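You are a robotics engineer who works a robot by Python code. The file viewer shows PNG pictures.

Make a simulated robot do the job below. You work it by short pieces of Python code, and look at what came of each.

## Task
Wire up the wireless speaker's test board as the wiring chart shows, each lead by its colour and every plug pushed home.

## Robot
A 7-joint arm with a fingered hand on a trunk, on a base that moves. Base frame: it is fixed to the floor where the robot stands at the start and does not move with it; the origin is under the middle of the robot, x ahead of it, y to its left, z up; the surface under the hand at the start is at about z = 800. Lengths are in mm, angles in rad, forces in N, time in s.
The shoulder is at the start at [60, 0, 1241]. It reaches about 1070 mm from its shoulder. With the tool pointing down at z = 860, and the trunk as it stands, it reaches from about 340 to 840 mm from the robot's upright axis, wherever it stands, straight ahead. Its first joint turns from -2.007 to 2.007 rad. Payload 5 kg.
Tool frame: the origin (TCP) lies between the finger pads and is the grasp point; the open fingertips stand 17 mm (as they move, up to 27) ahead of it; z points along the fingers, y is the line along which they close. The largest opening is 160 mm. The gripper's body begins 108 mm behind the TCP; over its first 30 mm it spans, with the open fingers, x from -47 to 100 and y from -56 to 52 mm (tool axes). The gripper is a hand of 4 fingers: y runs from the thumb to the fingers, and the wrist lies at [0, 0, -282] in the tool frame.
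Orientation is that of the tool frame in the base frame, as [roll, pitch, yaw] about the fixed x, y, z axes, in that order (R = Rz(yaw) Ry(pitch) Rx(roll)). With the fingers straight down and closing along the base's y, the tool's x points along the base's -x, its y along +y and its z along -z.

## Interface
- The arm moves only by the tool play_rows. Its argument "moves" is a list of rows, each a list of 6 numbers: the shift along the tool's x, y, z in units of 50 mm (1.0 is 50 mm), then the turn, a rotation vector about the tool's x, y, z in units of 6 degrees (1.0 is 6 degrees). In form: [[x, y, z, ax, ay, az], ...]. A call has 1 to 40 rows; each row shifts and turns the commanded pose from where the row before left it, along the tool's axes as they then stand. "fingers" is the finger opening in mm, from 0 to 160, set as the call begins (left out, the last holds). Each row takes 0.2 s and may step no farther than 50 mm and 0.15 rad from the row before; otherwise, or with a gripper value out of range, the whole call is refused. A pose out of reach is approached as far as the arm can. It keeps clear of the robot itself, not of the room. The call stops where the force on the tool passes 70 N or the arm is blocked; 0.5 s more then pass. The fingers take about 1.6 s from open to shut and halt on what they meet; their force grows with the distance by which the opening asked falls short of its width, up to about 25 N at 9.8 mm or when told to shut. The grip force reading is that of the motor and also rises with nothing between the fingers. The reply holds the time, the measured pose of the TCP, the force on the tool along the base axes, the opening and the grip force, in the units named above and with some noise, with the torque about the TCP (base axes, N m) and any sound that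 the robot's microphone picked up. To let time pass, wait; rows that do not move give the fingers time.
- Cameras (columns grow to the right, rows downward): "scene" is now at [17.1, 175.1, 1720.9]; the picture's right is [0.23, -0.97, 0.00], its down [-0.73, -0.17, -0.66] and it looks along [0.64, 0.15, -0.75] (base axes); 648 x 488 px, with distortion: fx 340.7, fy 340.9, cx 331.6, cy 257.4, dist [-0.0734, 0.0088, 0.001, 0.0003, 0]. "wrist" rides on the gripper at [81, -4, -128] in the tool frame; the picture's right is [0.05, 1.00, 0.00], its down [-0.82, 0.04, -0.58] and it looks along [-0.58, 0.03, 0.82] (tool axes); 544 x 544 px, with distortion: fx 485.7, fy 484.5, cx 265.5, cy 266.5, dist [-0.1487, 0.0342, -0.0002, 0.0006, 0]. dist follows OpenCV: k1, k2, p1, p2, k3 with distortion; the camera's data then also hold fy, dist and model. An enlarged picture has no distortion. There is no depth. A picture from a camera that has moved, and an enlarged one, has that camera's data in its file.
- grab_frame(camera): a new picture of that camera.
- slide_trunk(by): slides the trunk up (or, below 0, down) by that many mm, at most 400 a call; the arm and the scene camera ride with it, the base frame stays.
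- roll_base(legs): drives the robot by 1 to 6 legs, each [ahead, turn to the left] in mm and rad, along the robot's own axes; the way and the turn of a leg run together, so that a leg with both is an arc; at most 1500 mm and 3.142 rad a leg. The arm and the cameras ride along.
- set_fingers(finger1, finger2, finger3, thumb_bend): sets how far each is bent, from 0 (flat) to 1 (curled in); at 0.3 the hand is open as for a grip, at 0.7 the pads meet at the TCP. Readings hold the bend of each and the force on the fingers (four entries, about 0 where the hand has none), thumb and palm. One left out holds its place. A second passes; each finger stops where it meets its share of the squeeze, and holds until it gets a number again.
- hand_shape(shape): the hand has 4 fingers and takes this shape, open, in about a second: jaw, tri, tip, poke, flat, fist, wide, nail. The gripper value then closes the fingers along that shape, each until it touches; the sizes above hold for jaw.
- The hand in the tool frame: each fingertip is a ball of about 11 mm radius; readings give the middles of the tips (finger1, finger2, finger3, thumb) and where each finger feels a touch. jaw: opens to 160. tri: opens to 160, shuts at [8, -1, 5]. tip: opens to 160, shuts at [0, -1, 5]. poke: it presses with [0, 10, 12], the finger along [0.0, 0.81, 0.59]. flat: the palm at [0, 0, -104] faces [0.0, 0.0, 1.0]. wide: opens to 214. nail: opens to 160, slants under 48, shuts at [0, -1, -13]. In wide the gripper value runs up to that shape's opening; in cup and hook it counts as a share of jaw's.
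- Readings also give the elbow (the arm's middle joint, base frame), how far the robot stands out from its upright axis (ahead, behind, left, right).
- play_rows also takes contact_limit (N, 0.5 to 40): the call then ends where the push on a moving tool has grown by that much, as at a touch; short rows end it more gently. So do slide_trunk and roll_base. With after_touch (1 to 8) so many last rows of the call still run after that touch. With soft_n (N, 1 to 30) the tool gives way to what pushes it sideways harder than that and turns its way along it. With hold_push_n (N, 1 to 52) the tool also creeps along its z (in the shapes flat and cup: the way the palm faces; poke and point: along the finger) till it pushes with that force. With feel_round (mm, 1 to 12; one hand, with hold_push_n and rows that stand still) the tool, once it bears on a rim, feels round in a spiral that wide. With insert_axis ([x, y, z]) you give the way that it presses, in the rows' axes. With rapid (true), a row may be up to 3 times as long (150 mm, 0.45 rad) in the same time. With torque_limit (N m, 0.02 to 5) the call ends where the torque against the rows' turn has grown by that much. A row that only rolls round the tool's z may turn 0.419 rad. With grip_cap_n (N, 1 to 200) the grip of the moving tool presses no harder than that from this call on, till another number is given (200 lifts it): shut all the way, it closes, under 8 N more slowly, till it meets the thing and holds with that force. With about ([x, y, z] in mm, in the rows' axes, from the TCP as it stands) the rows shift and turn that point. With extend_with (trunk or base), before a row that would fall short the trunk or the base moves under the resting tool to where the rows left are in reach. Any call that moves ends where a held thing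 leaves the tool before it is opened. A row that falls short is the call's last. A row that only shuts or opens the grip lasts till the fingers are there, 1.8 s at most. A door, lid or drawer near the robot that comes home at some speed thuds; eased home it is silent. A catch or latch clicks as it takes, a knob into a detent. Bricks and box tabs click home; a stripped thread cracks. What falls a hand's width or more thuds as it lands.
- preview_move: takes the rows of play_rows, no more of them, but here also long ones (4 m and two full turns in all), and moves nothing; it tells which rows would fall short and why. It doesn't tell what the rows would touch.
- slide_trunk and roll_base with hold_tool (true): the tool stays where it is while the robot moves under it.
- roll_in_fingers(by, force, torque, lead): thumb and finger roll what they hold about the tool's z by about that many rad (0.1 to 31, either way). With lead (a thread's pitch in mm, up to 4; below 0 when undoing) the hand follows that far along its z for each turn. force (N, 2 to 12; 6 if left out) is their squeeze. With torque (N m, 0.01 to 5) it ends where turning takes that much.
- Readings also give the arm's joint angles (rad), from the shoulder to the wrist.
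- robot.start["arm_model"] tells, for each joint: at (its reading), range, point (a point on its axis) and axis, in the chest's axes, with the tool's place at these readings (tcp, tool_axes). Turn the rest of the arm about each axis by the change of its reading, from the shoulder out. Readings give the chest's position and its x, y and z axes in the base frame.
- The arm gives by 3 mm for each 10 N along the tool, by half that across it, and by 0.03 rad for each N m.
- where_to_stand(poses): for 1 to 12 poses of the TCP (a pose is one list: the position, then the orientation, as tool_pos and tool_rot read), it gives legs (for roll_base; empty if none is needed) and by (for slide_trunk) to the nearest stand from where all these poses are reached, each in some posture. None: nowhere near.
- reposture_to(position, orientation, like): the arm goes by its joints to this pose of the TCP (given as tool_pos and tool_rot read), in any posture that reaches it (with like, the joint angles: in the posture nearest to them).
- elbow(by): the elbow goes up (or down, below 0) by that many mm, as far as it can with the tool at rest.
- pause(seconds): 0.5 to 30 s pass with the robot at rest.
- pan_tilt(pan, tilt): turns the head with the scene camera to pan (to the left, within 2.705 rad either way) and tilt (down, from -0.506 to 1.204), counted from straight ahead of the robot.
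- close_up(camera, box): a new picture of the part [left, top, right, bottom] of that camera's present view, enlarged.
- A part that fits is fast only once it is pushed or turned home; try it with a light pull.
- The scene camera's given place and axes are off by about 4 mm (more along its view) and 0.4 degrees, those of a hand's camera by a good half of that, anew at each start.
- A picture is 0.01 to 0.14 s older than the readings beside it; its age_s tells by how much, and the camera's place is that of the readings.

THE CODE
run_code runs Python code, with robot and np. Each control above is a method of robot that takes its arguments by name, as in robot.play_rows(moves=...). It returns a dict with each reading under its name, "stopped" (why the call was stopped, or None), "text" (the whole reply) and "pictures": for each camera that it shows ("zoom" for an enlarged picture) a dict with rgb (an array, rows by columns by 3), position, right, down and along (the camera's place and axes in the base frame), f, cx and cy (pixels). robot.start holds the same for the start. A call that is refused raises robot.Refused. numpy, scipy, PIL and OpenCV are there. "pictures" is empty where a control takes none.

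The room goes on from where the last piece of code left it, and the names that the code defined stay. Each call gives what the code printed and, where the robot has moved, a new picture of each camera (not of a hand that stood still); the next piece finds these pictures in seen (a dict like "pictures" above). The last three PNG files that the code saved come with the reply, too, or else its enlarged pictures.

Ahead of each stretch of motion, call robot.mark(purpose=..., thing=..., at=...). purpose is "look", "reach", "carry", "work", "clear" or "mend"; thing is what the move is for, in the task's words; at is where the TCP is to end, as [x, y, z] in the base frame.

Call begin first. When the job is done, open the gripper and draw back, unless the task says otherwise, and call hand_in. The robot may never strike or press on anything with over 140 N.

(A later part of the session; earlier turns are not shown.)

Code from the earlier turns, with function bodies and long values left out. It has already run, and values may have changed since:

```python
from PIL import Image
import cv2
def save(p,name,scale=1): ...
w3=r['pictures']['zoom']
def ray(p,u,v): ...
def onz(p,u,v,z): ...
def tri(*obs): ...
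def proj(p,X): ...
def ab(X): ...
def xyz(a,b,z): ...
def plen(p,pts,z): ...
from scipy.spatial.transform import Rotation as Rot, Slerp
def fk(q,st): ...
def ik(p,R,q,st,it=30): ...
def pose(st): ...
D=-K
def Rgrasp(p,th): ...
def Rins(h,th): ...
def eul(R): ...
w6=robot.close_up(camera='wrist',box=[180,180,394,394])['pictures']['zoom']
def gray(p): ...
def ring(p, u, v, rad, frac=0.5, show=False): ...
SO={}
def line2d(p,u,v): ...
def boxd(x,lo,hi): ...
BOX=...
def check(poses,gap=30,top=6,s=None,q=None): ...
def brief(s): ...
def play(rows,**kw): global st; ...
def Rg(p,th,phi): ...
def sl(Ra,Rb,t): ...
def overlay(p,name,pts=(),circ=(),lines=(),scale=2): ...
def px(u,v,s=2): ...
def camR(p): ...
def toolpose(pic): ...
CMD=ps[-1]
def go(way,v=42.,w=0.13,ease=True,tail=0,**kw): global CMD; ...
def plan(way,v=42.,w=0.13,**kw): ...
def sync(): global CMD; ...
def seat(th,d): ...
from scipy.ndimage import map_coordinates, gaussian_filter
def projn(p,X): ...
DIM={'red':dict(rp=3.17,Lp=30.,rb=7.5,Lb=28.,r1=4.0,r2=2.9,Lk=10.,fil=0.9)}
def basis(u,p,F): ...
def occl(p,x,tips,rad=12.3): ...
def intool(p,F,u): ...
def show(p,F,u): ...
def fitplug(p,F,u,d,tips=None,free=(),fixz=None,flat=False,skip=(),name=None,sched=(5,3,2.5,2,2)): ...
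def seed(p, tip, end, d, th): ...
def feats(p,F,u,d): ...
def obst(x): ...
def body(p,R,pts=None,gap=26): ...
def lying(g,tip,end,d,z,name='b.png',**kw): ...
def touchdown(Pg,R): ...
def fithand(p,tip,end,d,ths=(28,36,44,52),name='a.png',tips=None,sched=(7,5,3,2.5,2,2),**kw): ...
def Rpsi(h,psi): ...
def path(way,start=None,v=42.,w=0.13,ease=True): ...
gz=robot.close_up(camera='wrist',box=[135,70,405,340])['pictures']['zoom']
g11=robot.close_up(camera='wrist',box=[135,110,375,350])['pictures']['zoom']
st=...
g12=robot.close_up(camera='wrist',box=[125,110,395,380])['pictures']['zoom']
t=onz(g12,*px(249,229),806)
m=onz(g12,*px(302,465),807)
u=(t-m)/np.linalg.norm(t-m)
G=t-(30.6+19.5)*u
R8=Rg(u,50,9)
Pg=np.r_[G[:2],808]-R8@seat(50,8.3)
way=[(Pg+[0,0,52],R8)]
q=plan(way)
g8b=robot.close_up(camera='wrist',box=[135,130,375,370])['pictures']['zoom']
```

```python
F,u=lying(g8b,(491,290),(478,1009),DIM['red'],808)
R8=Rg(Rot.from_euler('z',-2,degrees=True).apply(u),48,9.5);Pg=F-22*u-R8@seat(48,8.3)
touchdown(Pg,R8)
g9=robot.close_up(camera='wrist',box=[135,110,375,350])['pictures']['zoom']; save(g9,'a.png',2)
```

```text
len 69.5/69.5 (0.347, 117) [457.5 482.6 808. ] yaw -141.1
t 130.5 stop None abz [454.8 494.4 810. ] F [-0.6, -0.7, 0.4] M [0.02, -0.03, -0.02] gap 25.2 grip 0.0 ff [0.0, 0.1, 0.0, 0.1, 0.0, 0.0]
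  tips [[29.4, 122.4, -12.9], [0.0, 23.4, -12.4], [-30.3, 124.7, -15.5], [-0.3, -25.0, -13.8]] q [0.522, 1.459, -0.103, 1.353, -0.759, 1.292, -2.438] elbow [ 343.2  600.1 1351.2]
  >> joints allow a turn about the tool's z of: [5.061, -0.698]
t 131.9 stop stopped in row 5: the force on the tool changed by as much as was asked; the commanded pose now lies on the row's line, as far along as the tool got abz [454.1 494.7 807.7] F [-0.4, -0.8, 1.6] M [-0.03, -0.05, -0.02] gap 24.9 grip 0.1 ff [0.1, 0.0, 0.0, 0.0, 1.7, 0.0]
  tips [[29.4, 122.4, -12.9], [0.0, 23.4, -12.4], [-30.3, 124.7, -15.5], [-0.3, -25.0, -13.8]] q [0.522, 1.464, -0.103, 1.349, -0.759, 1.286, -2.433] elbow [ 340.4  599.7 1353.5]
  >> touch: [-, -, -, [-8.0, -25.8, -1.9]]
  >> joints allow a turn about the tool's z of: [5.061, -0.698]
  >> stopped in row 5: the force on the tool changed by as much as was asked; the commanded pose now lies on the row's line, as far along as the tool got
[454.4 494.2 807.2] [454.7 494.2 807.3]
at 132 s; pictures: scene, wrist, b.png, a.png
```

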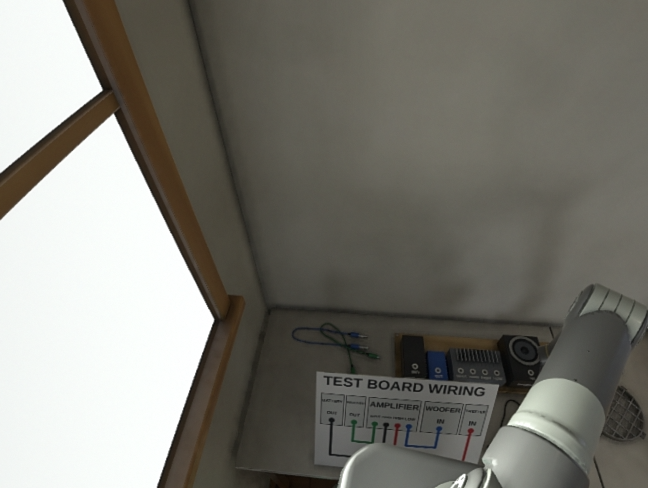

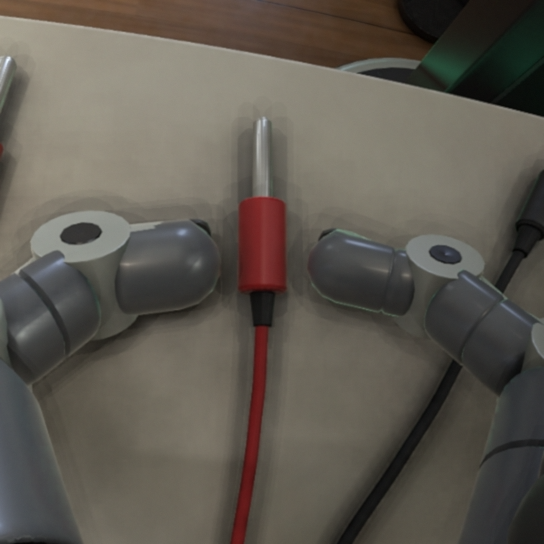

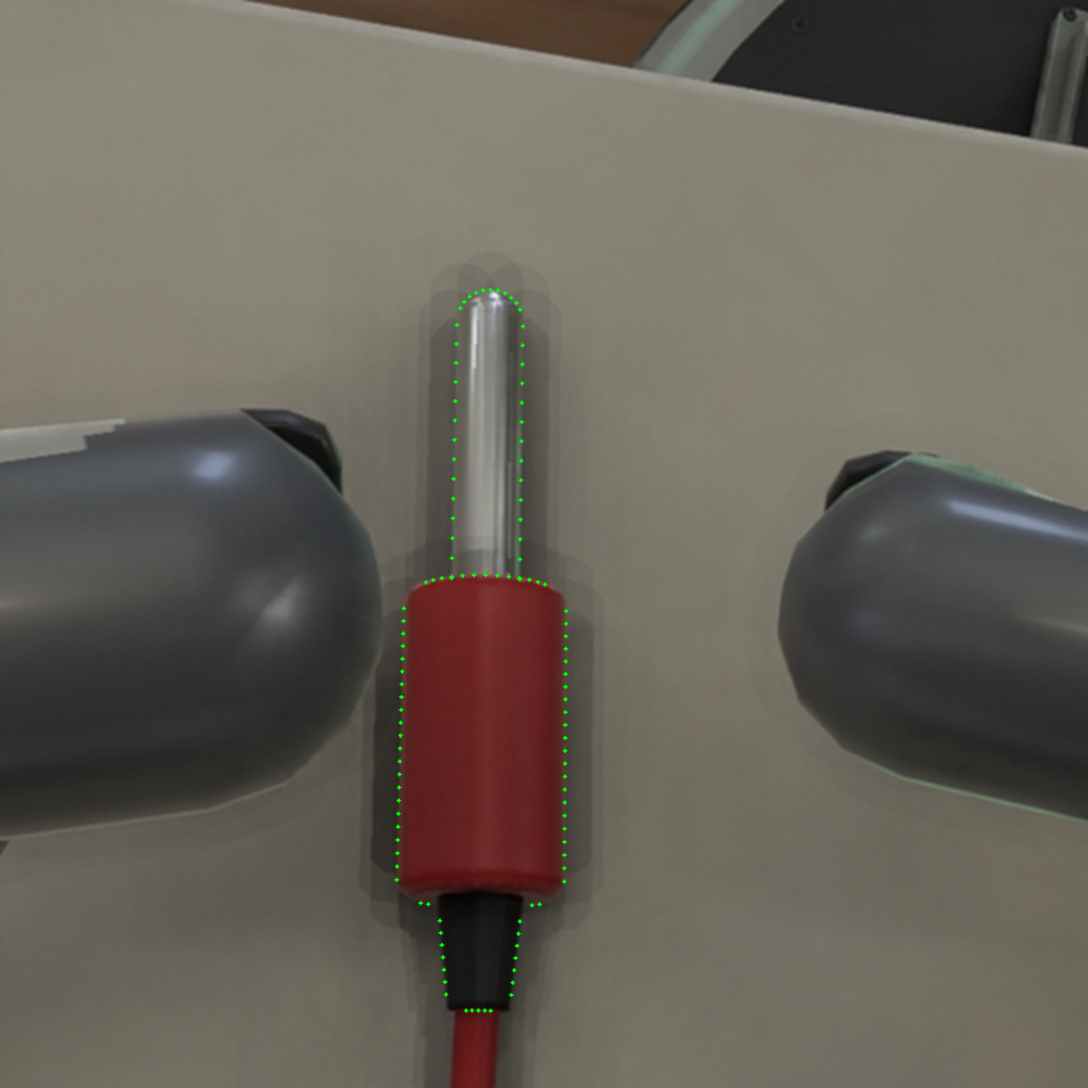

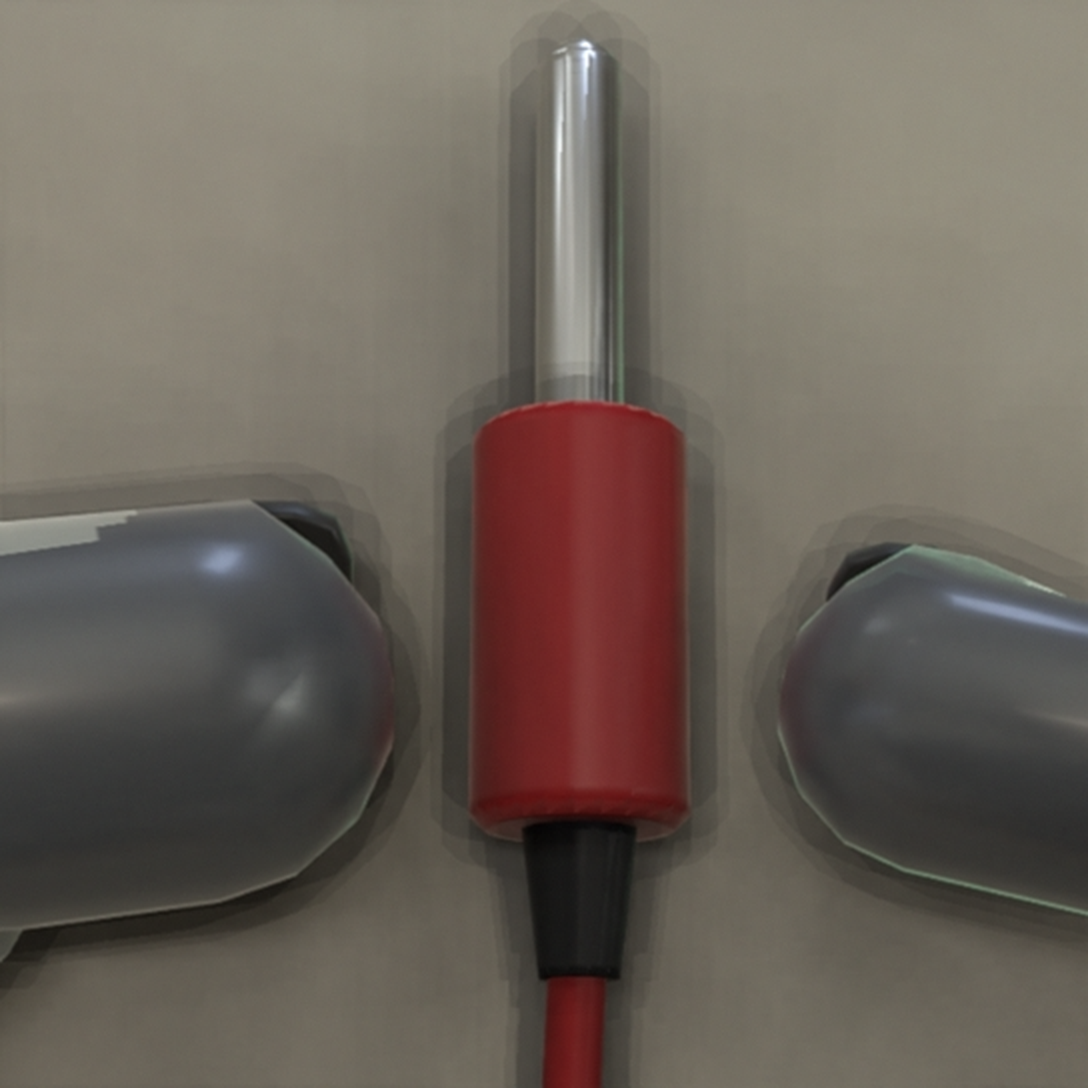

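```python
play([[0]*6]*1,fingers=0,grip_cap_n=6)
sync();P8=CMD[0].copy()
robot.mark(purpose='carry',thing='red lead, first plug, to TWEETER IN',at=list(xyz(554,712,890)))
def chi(deg): return xyz(np.cos(np.radians(deg)),np.sin(np.radians(deg)),0)
def Rt(c,th,phi=0): return Rg(chi(c),th,phi)      # th>0: pin up (grasp side); th<0: pin down (plugging side)
way=[(P8+[0,0,14],R8),(xyz(460,520,860),Rt(262,36,6)),(xyz(480,570,905),Rt(235,5,0))]
plan(way,v=16,w=0.1)
go(way,v=16,w=0.1,fingers=0,grip_cap_n=16)
g11=robot.close_up(camera='wrist',box=[135,95,375,335])['pictures']['zoom']; save(g11,'a.png',2)
```

```text
t 133.2 stop None abz [453.5 494.6 807.4] F [0.7, 0.2, 0.8] M [0.05, -0.03, 0.0] gap 6.9 grip 5.6 ff [0.0, 3.5, 0.0, 0.0, 3.0, 0.1]
  tips [[29.3, 117.0, -7.9], [0.1, 11.6, -11.7], [-28.9, 120.9, -10.5], [-0.3, -17.9, -13.9]] q [0.524, 1.464, -0.101, 1.347, -0.757, 1.288, -2.435] elbow [ 340.4  599.7 1353.5]
  >> mean force: [-0.18, 0.0, 1.03]
  >> touch: [-, [-2.3, 4.8, -5.0], -, [-3.7, -9.1, -5.6]]
  >> joints allow a turn about the tool's z of: [5.061, -0.698]
Traceback (most recent call last):
  File "code60", line 8, in <module>
    plan(way,v=16,w=0.1)
    ~~~~^^^^^^^^^^^^^^^^
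  File "code17", line 16, in plan
    def plan(way,v=42.,w=0.13,**kw): return check(path(way,start=CMD,v=v,w=w)[1],**kw)
                                                  ~~~~^^^^^^^^^^^^^^^^^^^^^^^
  File "code49", line 5, in path
    P=np.array([p0]+[np.array(x[0],float) for x in way]);Rs=Rot.from_matrix([R0]+[x[1] for x in way])
                                                            ~~~~~~~~~~~~~~~^^^^^^^^^^^^^^^^^^^^^^^^^^
ValueError: setting an array element with a sequence. The requested array has an inhomogeneous shape after 1 dimensions. The detected shape was (4,) + inhomogeneous part.
at 134 s; pictures: scene, wrist
```

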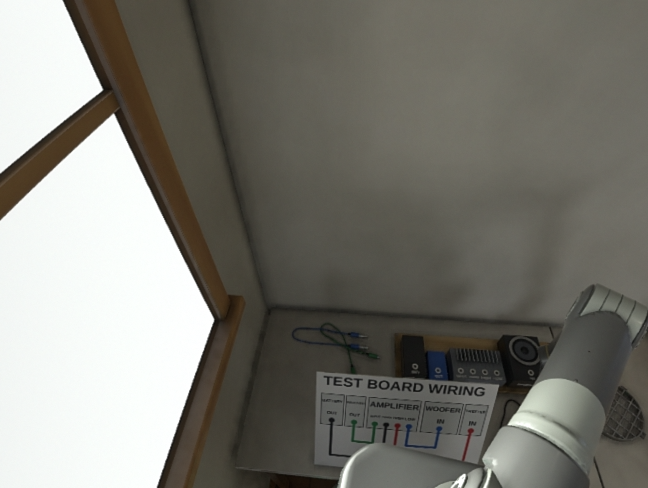

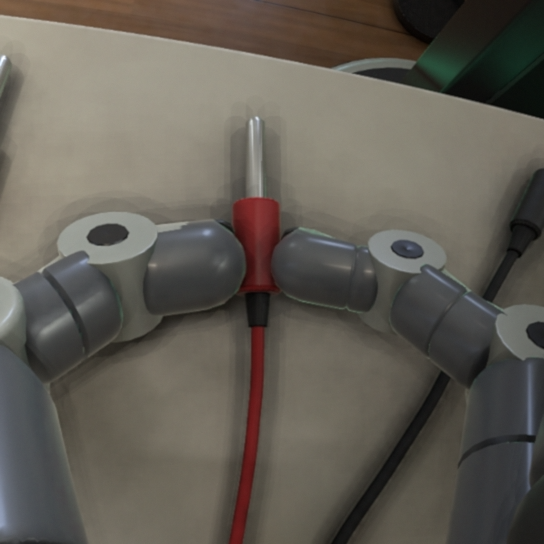

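```python
def Rg(p,th,phi):
    p=np.array(p,float);p[2]=0;p/=np.linalg.norm(p);R=Rgrasp(p,th)
    sg=np.sign((Rot.from_rotvec(p*0.1).as_matrix()@R)[2,1])
    return Rot.from_rotvec(p*np.radians(phi)*sg).as_matrix()@R
sync();P8=CMD[0].copy()
way=[(P8+[0,0,14],R8),(xyz(460,520,860),Rt(262,36,6)),(xyz(480,570,905),Rt(235,5,0))]
plan(way,v=16,w=0.1)
go(way,v=16,w=0.1,fingers=0,grip_cap_n=16)
g11=robot.close_up(camera='wrist',box=[135,95,375,335])['pictures']['zoom']; save(g11,'a.png',2)
```

```text
13 rows; ikerr 0.0 q [0.82, 0.93, 0.03, 1.9, -0.26, 0.46, -1.88] elbow [ 372.7  489.  1547.8]
   [((7.5, 0), ('thm', 'table')), ((10.0, 0), ('th', 'table')), ((13.3, 0), ('f3', 'table')), ((17.4, 0), ('f2', 'table')), ((18.8, 0), ('f3n', 'table')), ((22.6, 0), ('thk', 'table'))]
t 137.3 stop None abz [480.6 571.7 903. ] F [-0.2, 0.4, 0.1] M [0.03, 0.01, 0.01] gap 4.5 grip 6.5 ff [0.1, 10.9, 0.1, 0.1, 10.6, 0.0]
  tips [[29.8, 108.4, -0.7], [0.3, 11.9, -11.1], [-29.9, 95.0, 4.4], [-0.2, -17.8, -13.5]] q [0.806, 0.935, 0.028, 1.901, -0.272, 0.445, -1.857] elbow [ 370.3  490.4 1549.3]
  >> touch: [-, [-2.1, 4.8, -3.9], -, [-1.8, -9.2, -2.1]]
  >> joints allow a turn about the tool's z of: [6.283, -1.745]
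at 137 s; pictures: scene, wrist, a.png
```

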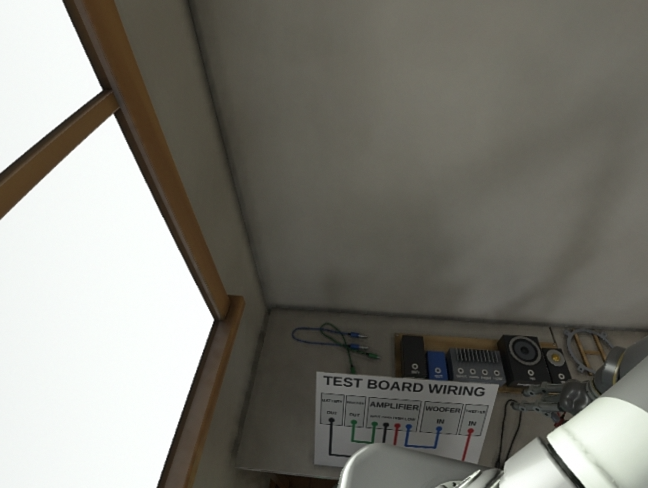

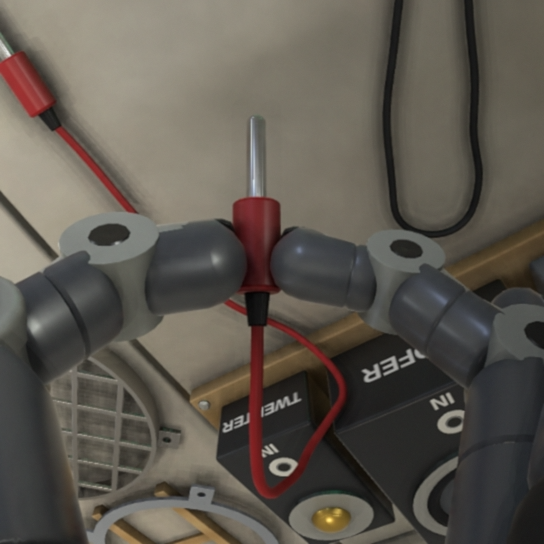

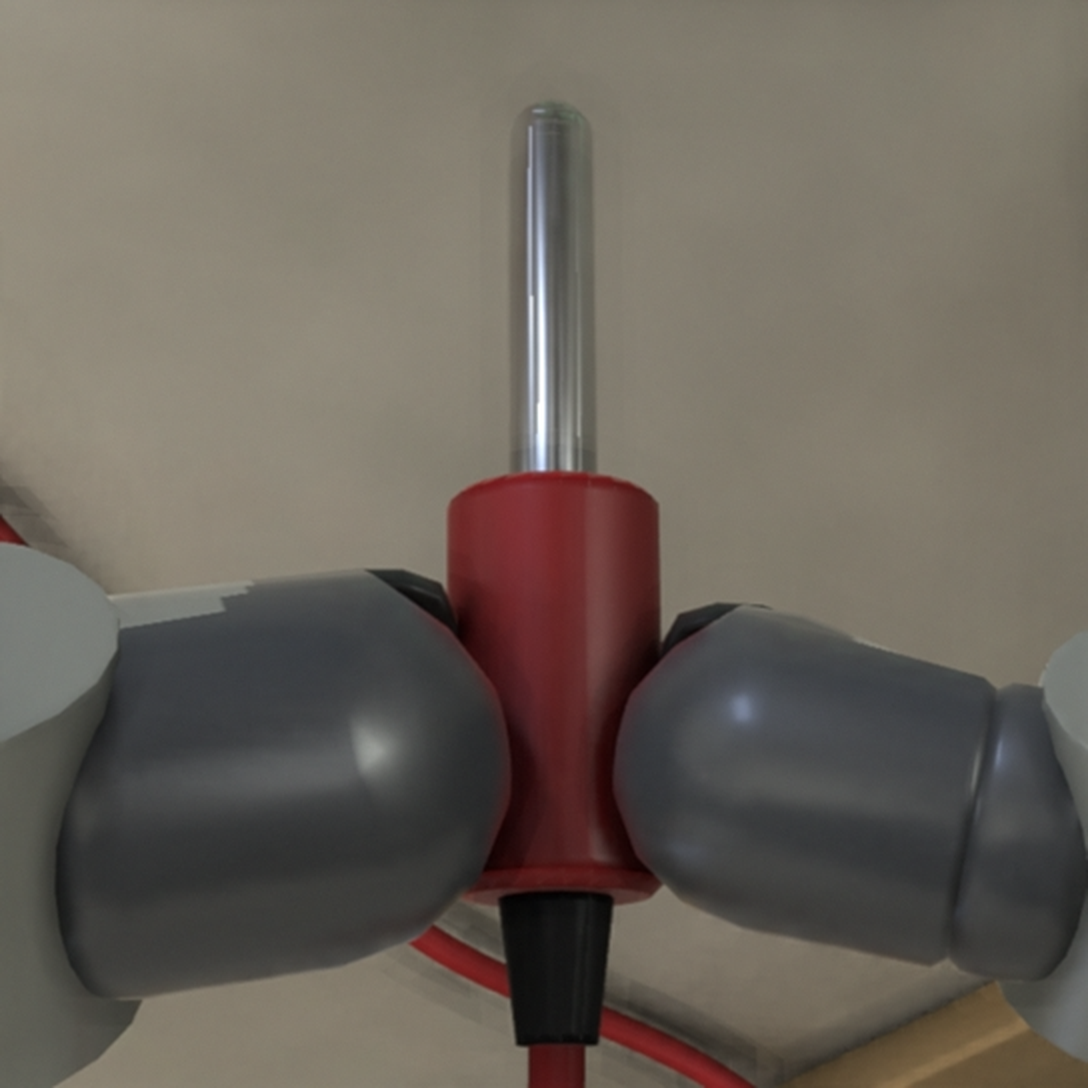

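```python
Ft,ut=fithand(g11,(551,100),(557,1044),DIM['red'],ths=(44,50),name='b.png')
def Rplug(c,ut):
    # tool orientation whose x points toward chi(c) and which holds the plug's axis ut straight down
    th=np.degrees(np.arctan2(ut[2],ut[0]));R=Rt(c,th-90);w=np.cross(R@ut,D);return Rot.from_rotvec(w/max(np.linalg.norm(w),1e-9)*np.arcsin(np.linalg.norm(w))).as_matrix()@R
def body(p,R,pts=None,gap=26,ft=None):
    g=gap/2+11
    L=[('f2',(0,g-1.3,-12),11),('th',(0,-g-1.3,-14),11),('f2m',(0,g+20,-25),12),('thm',(0,-g-25,-17),12.5),('f2k',(0,66,-58),14),('thk',(0,-62,-48),15),('thb',(0,-48,-85),16),('cam',(85,-4,-130),17),('hand',(0,0,-150),52),('hand',(0,0,-200),45),('box',(-55,-10,-185),22)]
    for sx,nm in((30,'f1'),(-30,'f3')):
        ty,tz=(124,-14) if FT is None else FT
        for t in (0,.15,.3,.5,.75,1):L.append((nm,(sx,ty+(51-ty)*t+(0 if FT is None else 14*np.sin(np.pi*t)),tz+(-112-tz)*t),11 if t==0 else 12))
        if FT is None:L+=[(nm+'n',(sx+e_,136,-12),1) for e_ in(-7,7)]
    L+=[('palm',(sx,sy,-125),18) for sx in(-30,30) for sy in(-38,36)]
    out=[(n,p+R@np.array(c,float),r_) for n,c,r_ in L]
    if pts is not None:
        for t in np.linspace(0,1,8): out.append(('fore',pts[3]+(pts[5]-pts[3])*t,59));out.append(('upper',pts[1]+(pts[3]-pts[1])*t,75))
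    return out
FT=(95,4)
sync()
RT=Rplug(155,ut);Ph=SO['TWEETER']-RT@Ft
way=[(xyz(520,650,955),Rt(195,-18)),(Ph+[0,0,62],RT)]
q=plan(way,v=18,w=0.1,gap=10)
FT=None
for dz in (25,10,0): check([(Ph+[0,0,dz],RT)],q=q,gap=10)
go(way,v=18,w=0.1)
g12=robot.close_up(camera='wrist',box=[100,10,420,330])['pictures']['zoom']; save(g12,'a.png',2)
```

```text
44 (0.436, 89)  tool F [8.68, -3.58, 9.39] theta 45.5 yaw -2.6 | world [478.8 558.8 895.9] u [-38.7 -65.5 -64.9]
50 (0.434, 89)  tool F [8.68, -3.58, 9.38] theta 45.4 yaw -2.6 | world [478.8 558.8 895.9] u [-38.7 -65.5 -64.9]
18 rows; ikerr 0.0001 q [-0.37, 1.54, -1.05, 1.6, 0.51, 0.63, -0.41] elbow [  46.9  680.5 1341.5]
   [((16.9, 1), ('f3', 'woofer')), ((31.5, 4), ('f1', 'woofer')), ((39.0, 17), ('f1', 'tweeter')), ((46.8, 0), ('f3', 'amp')), ((55.1, 17), ('thm', 'woofer')), ((55.8, 3), ('f1', 'amp'))]
1 rows; ikerr 0.0 q [-0.35, 1.61, -1.03, 1.55, 0.53, 0.62, -0.37] elbow [  52.8  679.7 1313.5]
   [((20.2, 0), ('thm', 'woofer')), ((27.6, 0), ('th', 'woofer')), ((29.6, 0), ('thm', 'tweeter')), ((29.8, 0), ('f2', 'tweeter')), ((29.8, 0), ('th', 'tweeter')), ((34.3, 0), ('cam', 'woofer'))]
1 rows; ikerr 0.0 q [-0.35, 1.64, -1.02, 1.52, 0.54, 0.61, -0.35] elbow [  55.3  678.8 1301.8]
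   [((8.3, 0), ('thm', 'woofer')), ((14.7, 0), ('thm', 'tweeter')), ((14.8, 0), ('f2', 'tweeter')), ((14.8, 0), ('th', 'tweeter')), ((18.7, 0), ('th', 'woofer')), ((19.3, 0), ('cam', 'woofer'))]
1 rows; ikerr 0.0 q [-0.34, 1.66, -1.02, 1.5, 0.54, 0.61, -0.34] elbow [  57.   677.9 1294. ]
   [((3.5, 0), ('thm', 'woofer')), ((4.8, 0), ('f2', 'tweeter')), ((4.8, 0), ('th', 'tweeter')), ((4.9, 0), ('thm', 'tweeter')), ((9.3, 0), ('cam', 'woofer')), ((14.0, 0), ('f2m', 'tweeter'))]
t 141.5 stop None abz [556.4 716.1 946.2] F [0.4, 0.4, -0.2] M [0.03, -0.02, -0.03] gap 4.7 grip 7.1 ff [0.0, 10.8, 0.0, 0.0, 10.6, 0.0]
  tips [[29.8, 108.4, -0.7], [0.3, 11.9, -11.1], [-30.2, 95.5, 4.4], [-0.2, -17.8, -13.5]] q [-0.363, 1.546, -1.051, 1.59, 0.517, 0.63, -0.408] elbow [  45.6  680.3 1339.4]
  >> touch: [-, [-2.2, 5.1, -2.7], -, [-1.6, -8.2, -2.4]]
  >> joints allow a turn about the tool's z of: [2.269, -3.665]
at 141 s; pictures: scene, wrist, b.png, a.png
```

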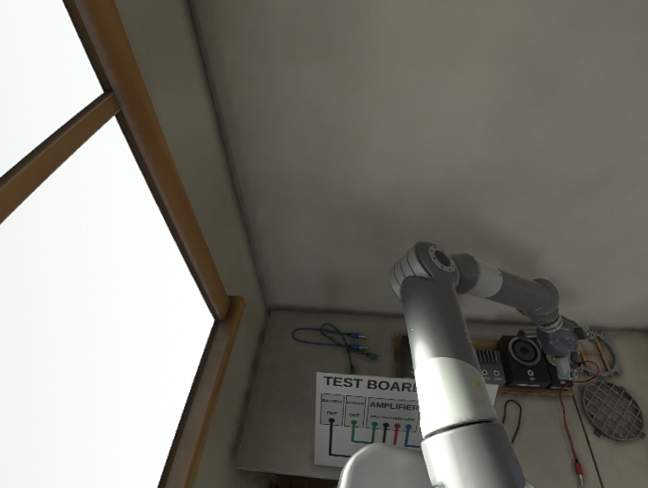

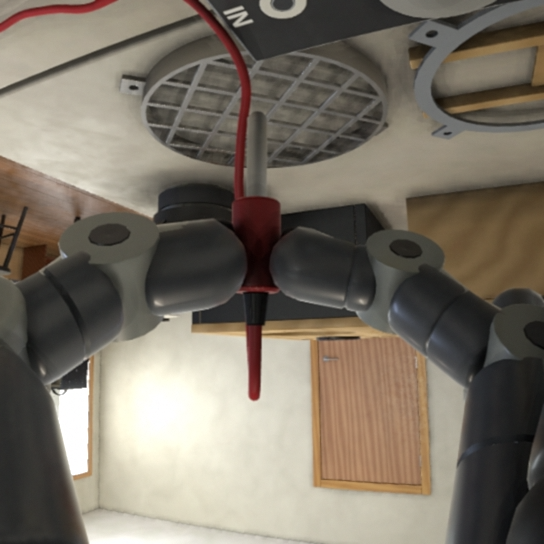

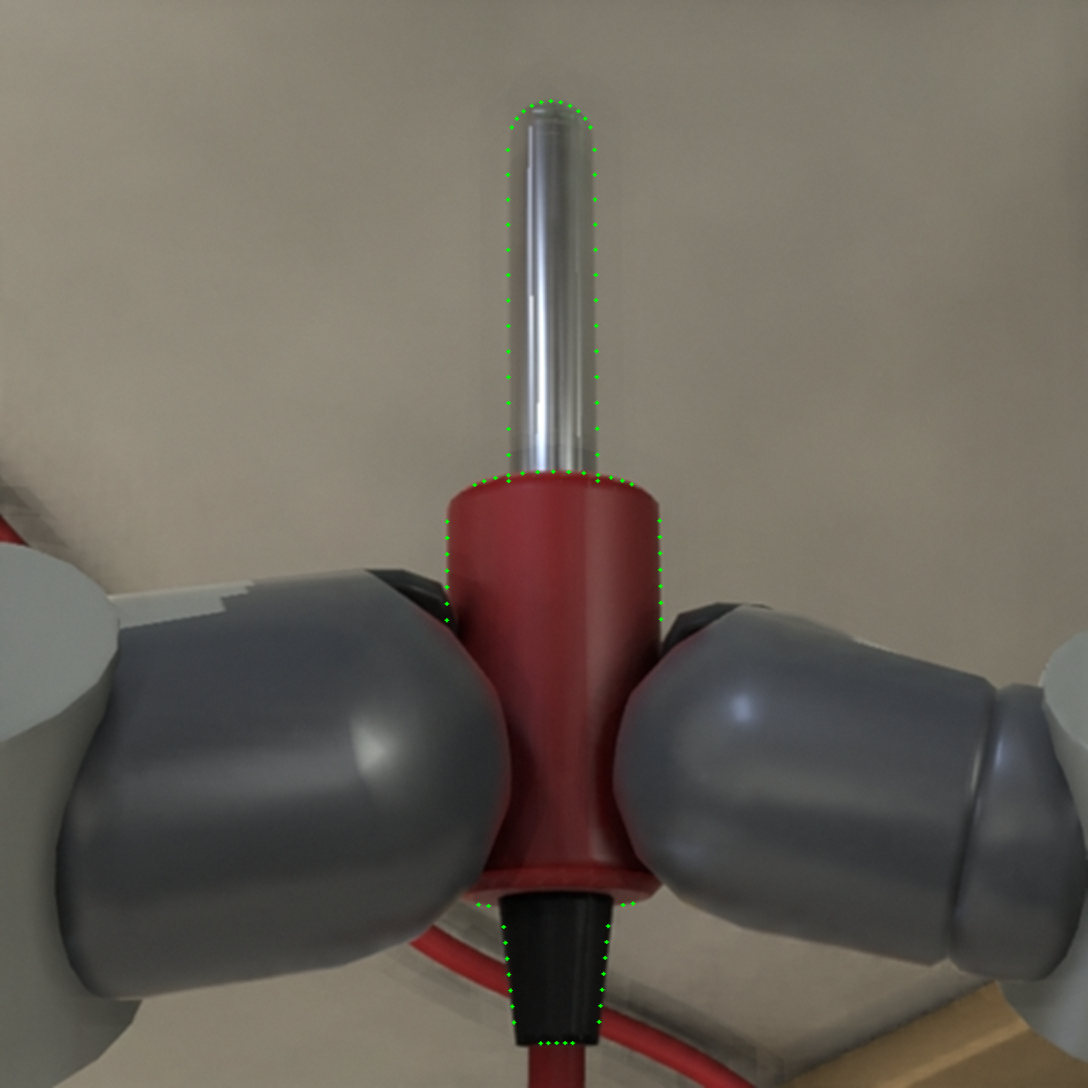

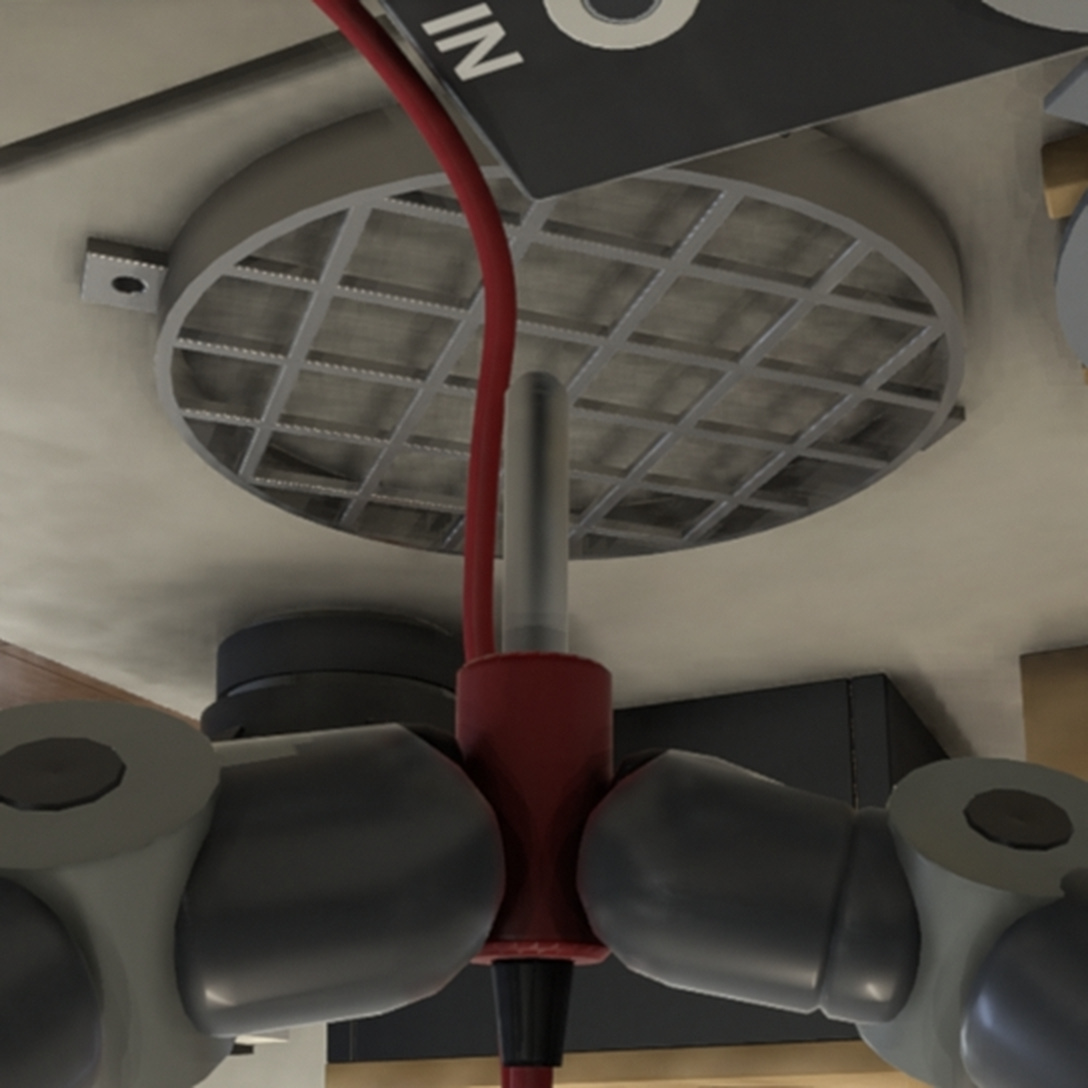

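```python
def fitring(p,C,Rr,free='xyz',name=None,mask=None,sched=(10,6,3,2,1.5),sign=-1):
    img=gaussian_filter(gray(p),.8);C=np.array(C,float);H,W=img.shape;t=np.linspace(0,2*np.pi,120,endpoint=False);N=np.c_[np.cos(t),np.sin(t),0*t]
    for rng in sched:
        x=projn(p,C+Rr*N);tg=np.roll(x,-1,0)-np.roll(x,1,0);tg/=np.linalg.norm(tg,axis=1)[:,None];nr=np.c_[tg[:,1],-tg[:,0]];nr*=np.sign(((x-x.mean(0))*nr).sum(1))[:,None]
        ts=np.arange(-rng,rng+.01,.1);S=x[:,None]+ts[None,:,None]*nr[:,None];V=map_coordinates(img,[S[...,1],S[...,0]],order=3,mode='nearest',prefilter=False)
        G=sign*np.gradient(V,axis=1)*10;j=G.argmax(1);tgt=x+ts[j][:,None]*nr;ok=(G.max(1)>max(4,.35*np.percentile(G.max(1),75)))&(j>0)&(j<len(ts)-1)&(x>3).all(1)&(x[:,0]<W-3)&(x[:,1]<H-3)
        if mask is not None:ok&=~mask(x)
        def un(z):
            d_=dict(zip(free,z));return C+[d_.get('x',0),d_.get('y',0),d_.get('z',0)],Rr+d_.get('r',0)
        def res(z):c,r_=un(z);return (((projn(p,c+r_*N)-tgt)*nr).sum(1))[ok]
        z=np.zeros(len(free))
        for k in range(6):
            r0=res(z);J=np.array([(res(z+1e-3*e_)-r0)/1e-3 for e_ in np.eye(len(z))]).T;ww=1/(1+(r0/max(rng/4,.4))**2);z=z-np.linalg.solve(J.T@(J*ww[:,None])+1e-3*np.eye(len(z)),J.T@(ww*r0))
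        rr=res(z);C,Rr=un(z)
    if name:
        im=np.array(Image.open(name)) if name.startswith('b') else cv2.resize(np.asarray(p['rgb']).astype(np.uint8),None,fx=2,fy=2,interpolation=cv2.INTER_CUBIC)
        for q_ in projn(p,C+Rr*N)[ok]:cv2.circle(im,tuple(int(round(((c+.5)*2-.5)*16)) for c in q_),20,(255,0,255),-1,cv2.LINE_AA,4)
        Image.fromarray(im).save(name)
    return C,Rr,(round(float(np.mean(np.abs(rr))),2),int(ok.sum()))
def refit(p,Ft,ut,d,name='b.png',dths=(0,-4,4),**kw):
    pc,Rc=toolpose(p);out=[]
    for dt in dths:
        Q=Rot.from_rotvec([0,-np.radians(dt),0]).as_matrix();N0=np.array([-2.5,0,-2.5])
        r_=fitplug(p,pc+Rc@(N0+Q@(Ft-N0)),Rc@Q@ut,d,tips=st['fingertips'],sched=(6,4,3,2.5,2,2),**kw);out.append(r_);print(dt,r_[3],end='');show(p,r_[0],r_[1])
    b=min(out,key=lambda r_:r_[3][0]-0.004*r_[3][1]);fitplug(p,b[0],b[1],d,tips=st['fingertips'],name=name,sched=(2,),**kw);return intool(p,b[0],b[1])
Ft,ut=refit(g12,Ft,ut,DIM['red'],name=None)
C0=onz(seen['wrist'],283,0,871);print(ab(C0),ab(SO['TWEETER']))
sync();RT=Rplug(155,ut);C1=SO['TWEETER']+RT[:,1]*[1,1,0]*((C0-SO['TWEETER'])@RT[:,1])
go([(C1-RT@Ft+[0,0,30.6+11],RT)],v=10)
g13=robot.close_up(camera='wrist',box=[110,20,420,330])['pictures']['zoom']; save(g13,'a.png',2)
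zs=robot.close_up(camera='scene',box=[525,345,605,405])['pictures']['zoom']; save(zs,'c.png',1.5)
```

```text
0 (0.464, 89)  tool F [9.37, -3.66, 9.02] theta 42.2 yaw -2.1 | world [553.9 714.1 932.8] u [ -4.9   3.5 -99.8]
-4 (0.458, 89)  tool F [9.35, -3.66, 9.03] theta 42.1 yaw -2.1 | world [554.  714.1 932.8] u [ -5.    3.5 -99.8]
4 (0.616, 87)  tool F [8.33, -3.69, 9.7] theta 48.1 yaw -2.2 | world [555.  713.6 933. ] u [  4.4  -1.  -99.9]
[541.2 729.5 871. ] [554.3 712.4 870.7]
t 142.8 stop None abz [558.3 725.5 924.7] F [0.0, -1.7, -0.4] M [0.02, 0.03, 0.01] gap 4.6 grip 7.7 ff [0.1, 6.7, 0.0, 0.0, 6.6, 0.0]
  tips [[29.8, 108.4, -0.7], [0.3, 11.9, -11.1], [-30.2, 95.5, 4.4], [-0.2, -17.8, -13.5]] q [-0.377, 1.653, -1.084, 1.504, 0.483, 0.689, -0.332] elbow [  44.9  678.  1304.4]
  >> touch: [-, [-3.3, 4.9, -2.2], -, [-1.7, -9.2, -2.6]]
  >> joints allow a turn about the tool's z of: [1.571, -3.665]
at 143 s; pictures: scene, wrist, a.png, c.png
```

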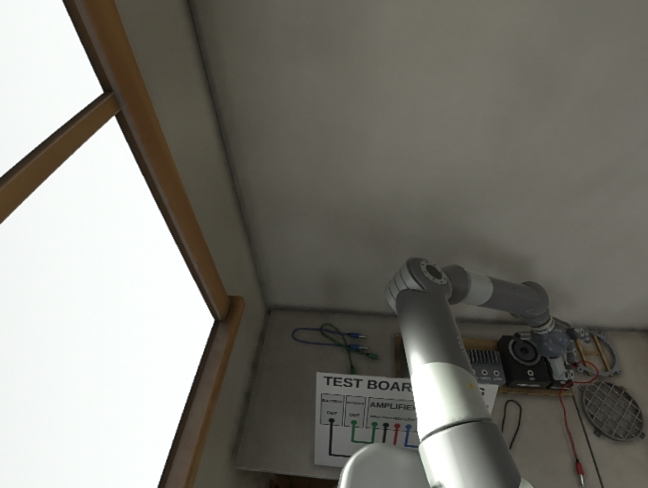

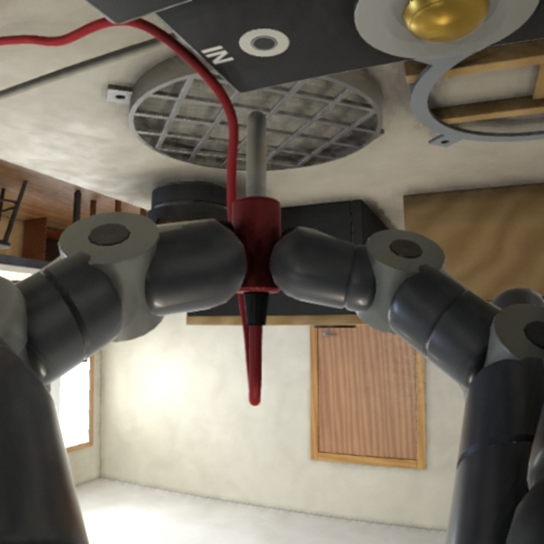

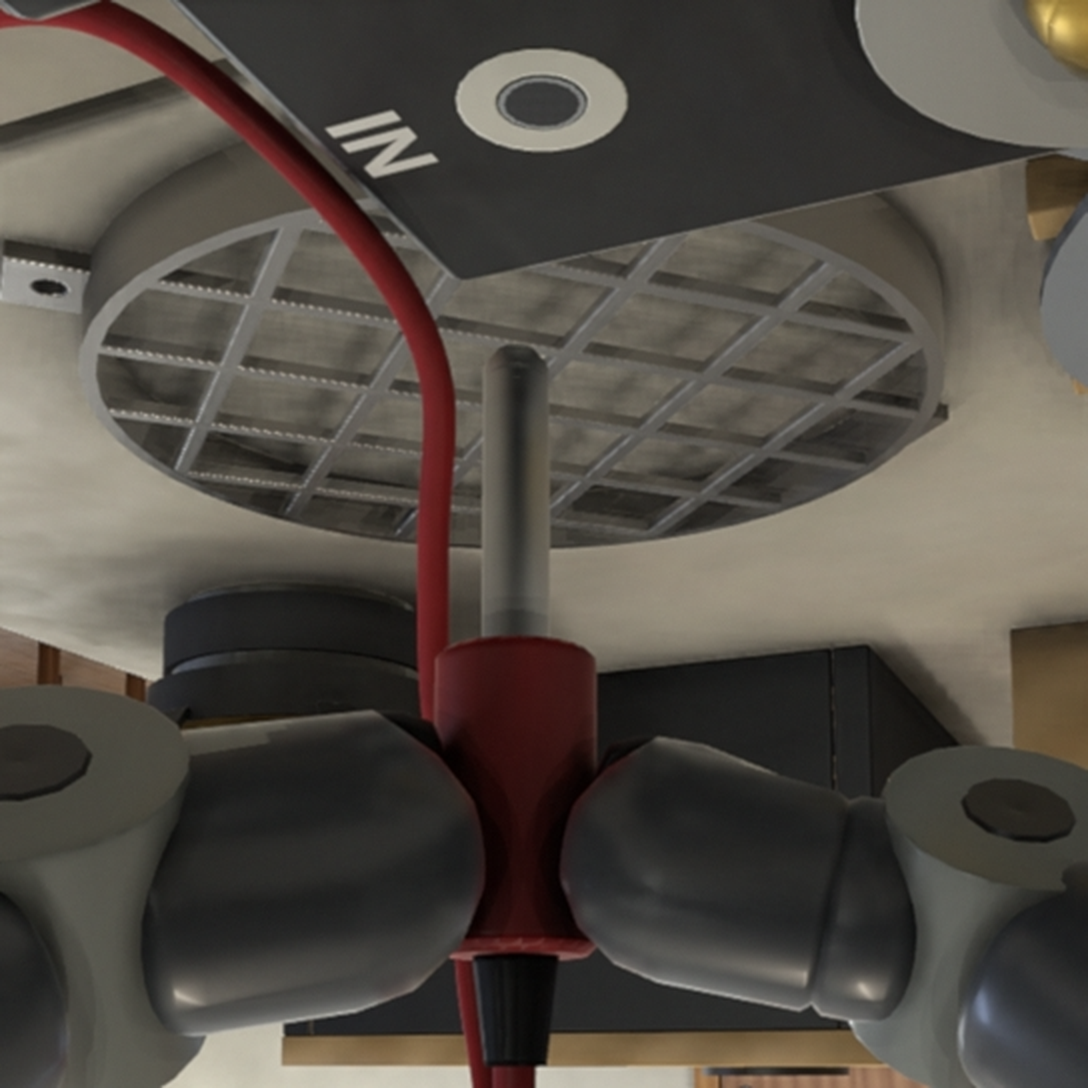

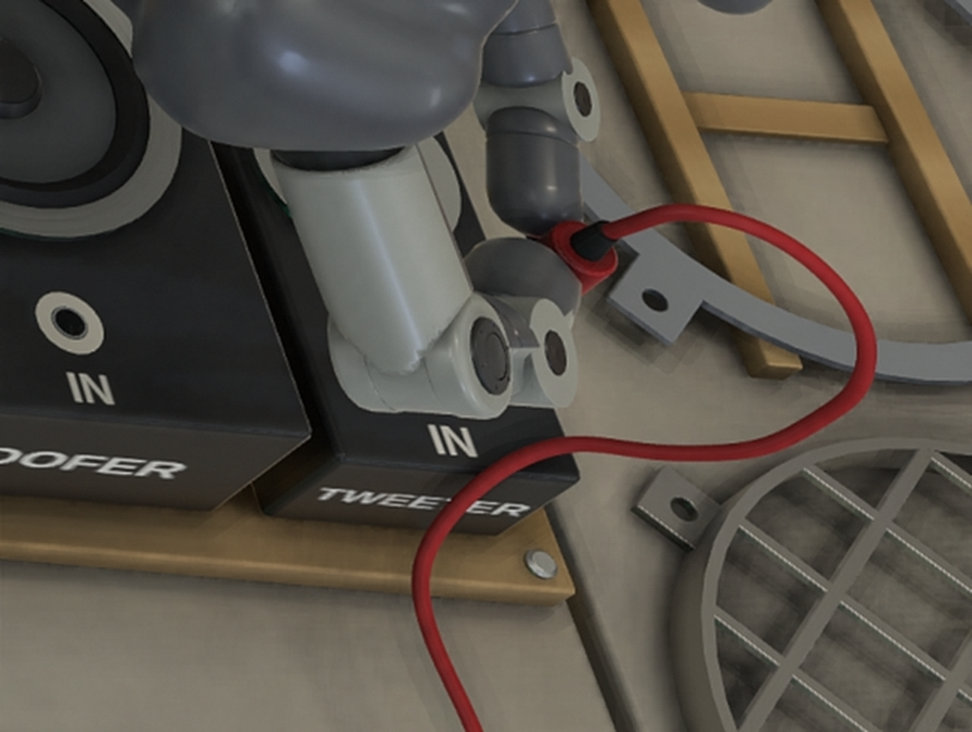

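```python
c13=ring(g13,*px(541,100),55);print(c13)
obs=[(g13,*c13[:2]),(w3,122.7,284.4),(w6,125.3,359.3)]
for o in ([0,1],[0,2],[0,1,2]):
    X,res=tri(*[obs[i] for i in o]);print(o,ab(X),res)
X,res=tri(obs[0],(gz if False else zs,0,0)) if False else (X,res)
for z in (848,853,858,863):
    C,Rr,e=fitring(g13,onz(g13,*c13[:2],z),c13[3]/2*((onz(g13,*c13[:2],z)-g13['position'])@g13['along'])/g13['f'],free='xyr')
    C2,R2_,e2=fitring(g12,C,Rr,free='xyr',sched=(14,8,4,2,1.5))
    C3,R3_,e3=fitring(w3,onz(w3,122.7,284.4,z),8.7,free='xyr',sched=(3,2,1.5))
    print(z,ab(C),round(Rr,2),e,'|',ab(C2),round(R2_,2),e2,'|',ab(C3),round(R3_,2),e3)
Ft,ut=refit(g13,Ft,ut,DIM['red'])
```

```text
(270.2159118652344, 49.6943244934082, 51.087486267089844, 85.82310485839844)
[0, 1] [562.2 723.7 856.2] [2.3, 2.3]
[0, 2] [562.  723.1 854.7] [0.9, 0.9]
[0, 1, 2] [562.3 723.5 856. ] [2.1, 2.5, 0.4]
848 [570.8 718.7 848. ] 9.27 (0.12, 120) | [568.6 719.4 848. ] 9.03 (0.05, 52) | [570.9 733.8 848. ] 8.99 (0.09, 120)
853 [563.5 721.8 853. ] 8.81 (0.12, 120) | [562.9 721.4 853. ] 8.7 (0.05, 52) | [567.2 729.  853. ] 8.86 (0.1, 120)
858 [556.3 725.  858. ] 8.36 (0.12, 120) | [557.2 723.5 858. ] 8.35 (0.06, 52) | [563.6 724.3 858. ] 8.74 (0.1, 120)
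863 [549.  728.1 863. ] 7.91 (0.12, 120) | [551.6 725.6 863. ] 8.01 (0.05, 52) | [560.  719.6 863. ] 8.61 (0.09, 120)
0 (0.38, 88)  tool F [9.44, -3.74, 8.9] theta 42.4 yaw -2.3 | world [558.2 721.5 912.1] u [   0.1   -0.5 -100. ]
-4 (0.535, 97)  tool F [10.37, -3.72, 8.09] theta 38.1 yaw -2.4 | world [557.1 722.1 911.9] u [ -6.7   2.5 -99.7]
4 (0.38, 88)  tool F [9.46, -3.75, 8.89] theta 42.4 yaw -2.3 | world [558.2 721.5 912.1] u [   0.1   -0.5 -100. ]
at 143 s; pictures: b.png
```

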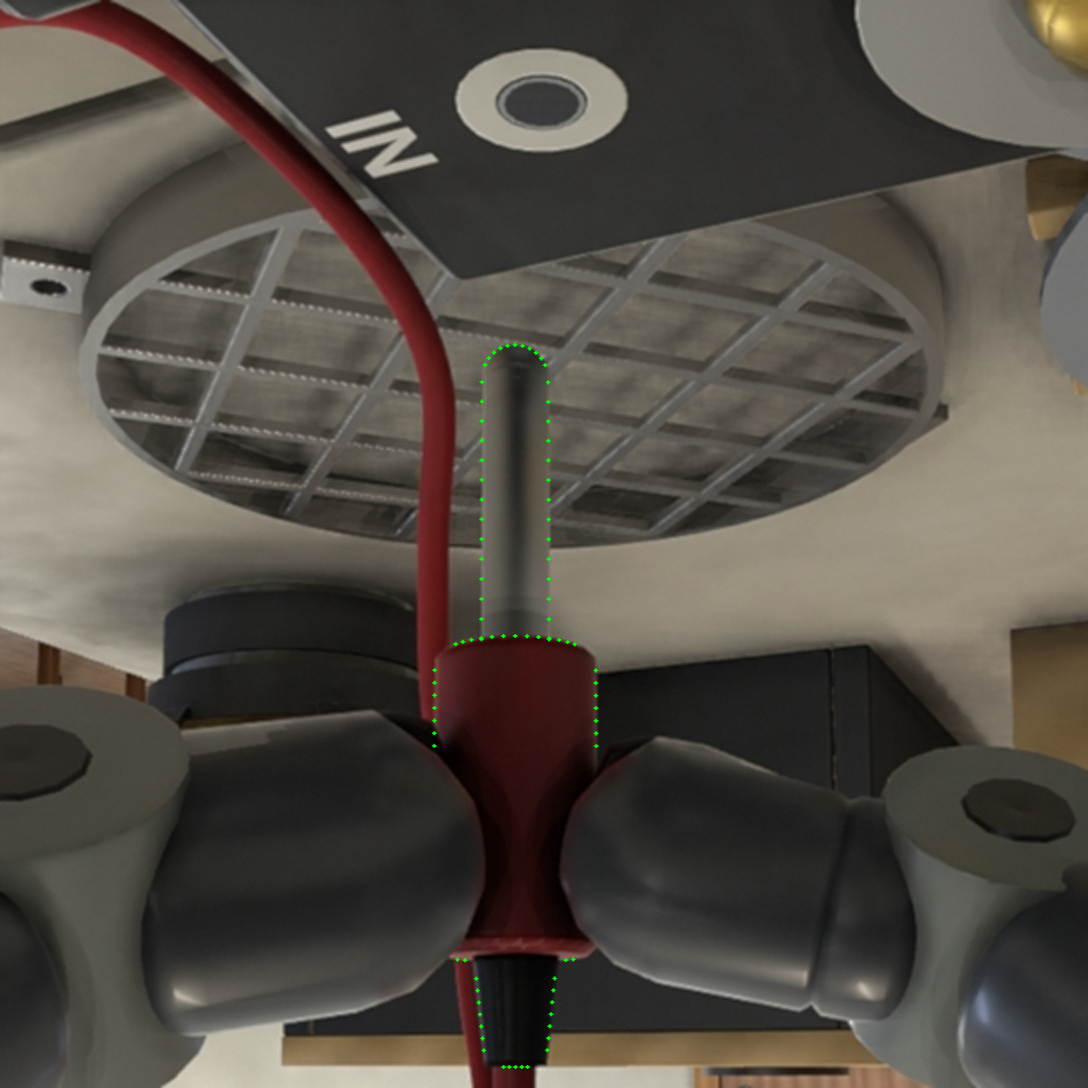

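```python
RR=8.68
C,_,e=fitring(g13,xyz(561.5,722.8,854.5),RR);print(ab(C),e)
for k in ('bat','rec','amp','fins','woofer','tweeter'):
    lo,hi=BOX[k];BOX[k]=((lo[0]+(5 if k in('woofer','tweeter') else 0),lo[1]+10,lo[2]),(hi[0]+(7 if k in('woofer','tweeter') else 0),hi[1]+14,hi[2]-14))
sync();RT=Rplug(155,ut)
go([(C-RT@Ft+[0,0,30.6+4.5],RT)],v=8)
g14=robot.close_up(camera='wrist',box=[130,55,410,335])['pictures']['zoom']
Ft,ut=refit(g14,Ft,ut,DIM['red'],dths=(0,3))
C,_,e=fitring(g14,C,RR,name='b.png');pc,Rc=toolpose(g14);tipw=pc+Rc@(Ft+30.6*ut);print('ring',ab(C),e,'tip',ab(tipw),'diff',ab(C-tipw))
```

```text
[561.3 722.8 854.5] (0.12, 120)
t 144.0 stop None abz [562.4 725.4 903.4] F [-0.7, -0.4, -0.1] M [0.02, -0.02, 0.01] gap 4.6 grip 7.4 ff [0.0, 6.6, 0.0, 0.0, 6.6, 0.0]
  tips [[29.8, 108.4, -0.7], [0.3, 11.9, -11.1], [-30.2, 95.5, 4.4], [-0.2, -17.8, -13.5]] q [-0.356, 1.698, -1.075, 1.454, 0.485, 0.691, -0.3] elbow [  52.5  675.9 1284.8]
  >> touch: [-, [-3.2, 5.4, -2.7], -, [-2.1, -9.0, -2.1]]
  >> joints allow a turn about the tool's z of: [1.396, -3.665]
0 (0.4, 88)  tool F [9.43, -3.77, 8.91] theta 42.4 yaw -2.2 | world [561.8 723.2 889.8] u [   0.1   -0.5 -100. ]
3 (0.397, 88)  tool F [9.43, -3.77, 8.91] theta 42.4 yaw -2.2 | world [561.8 723.2 889.8] u [   0.1   -0.5 -100. ]
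ring [561.5 722.6 855. ] (0.15, 116) tip [561.9 723.1 859.2] diff [-0.3 -0.4 -4.2]
at 144 s; pictures: scene, wrist, b.png
```

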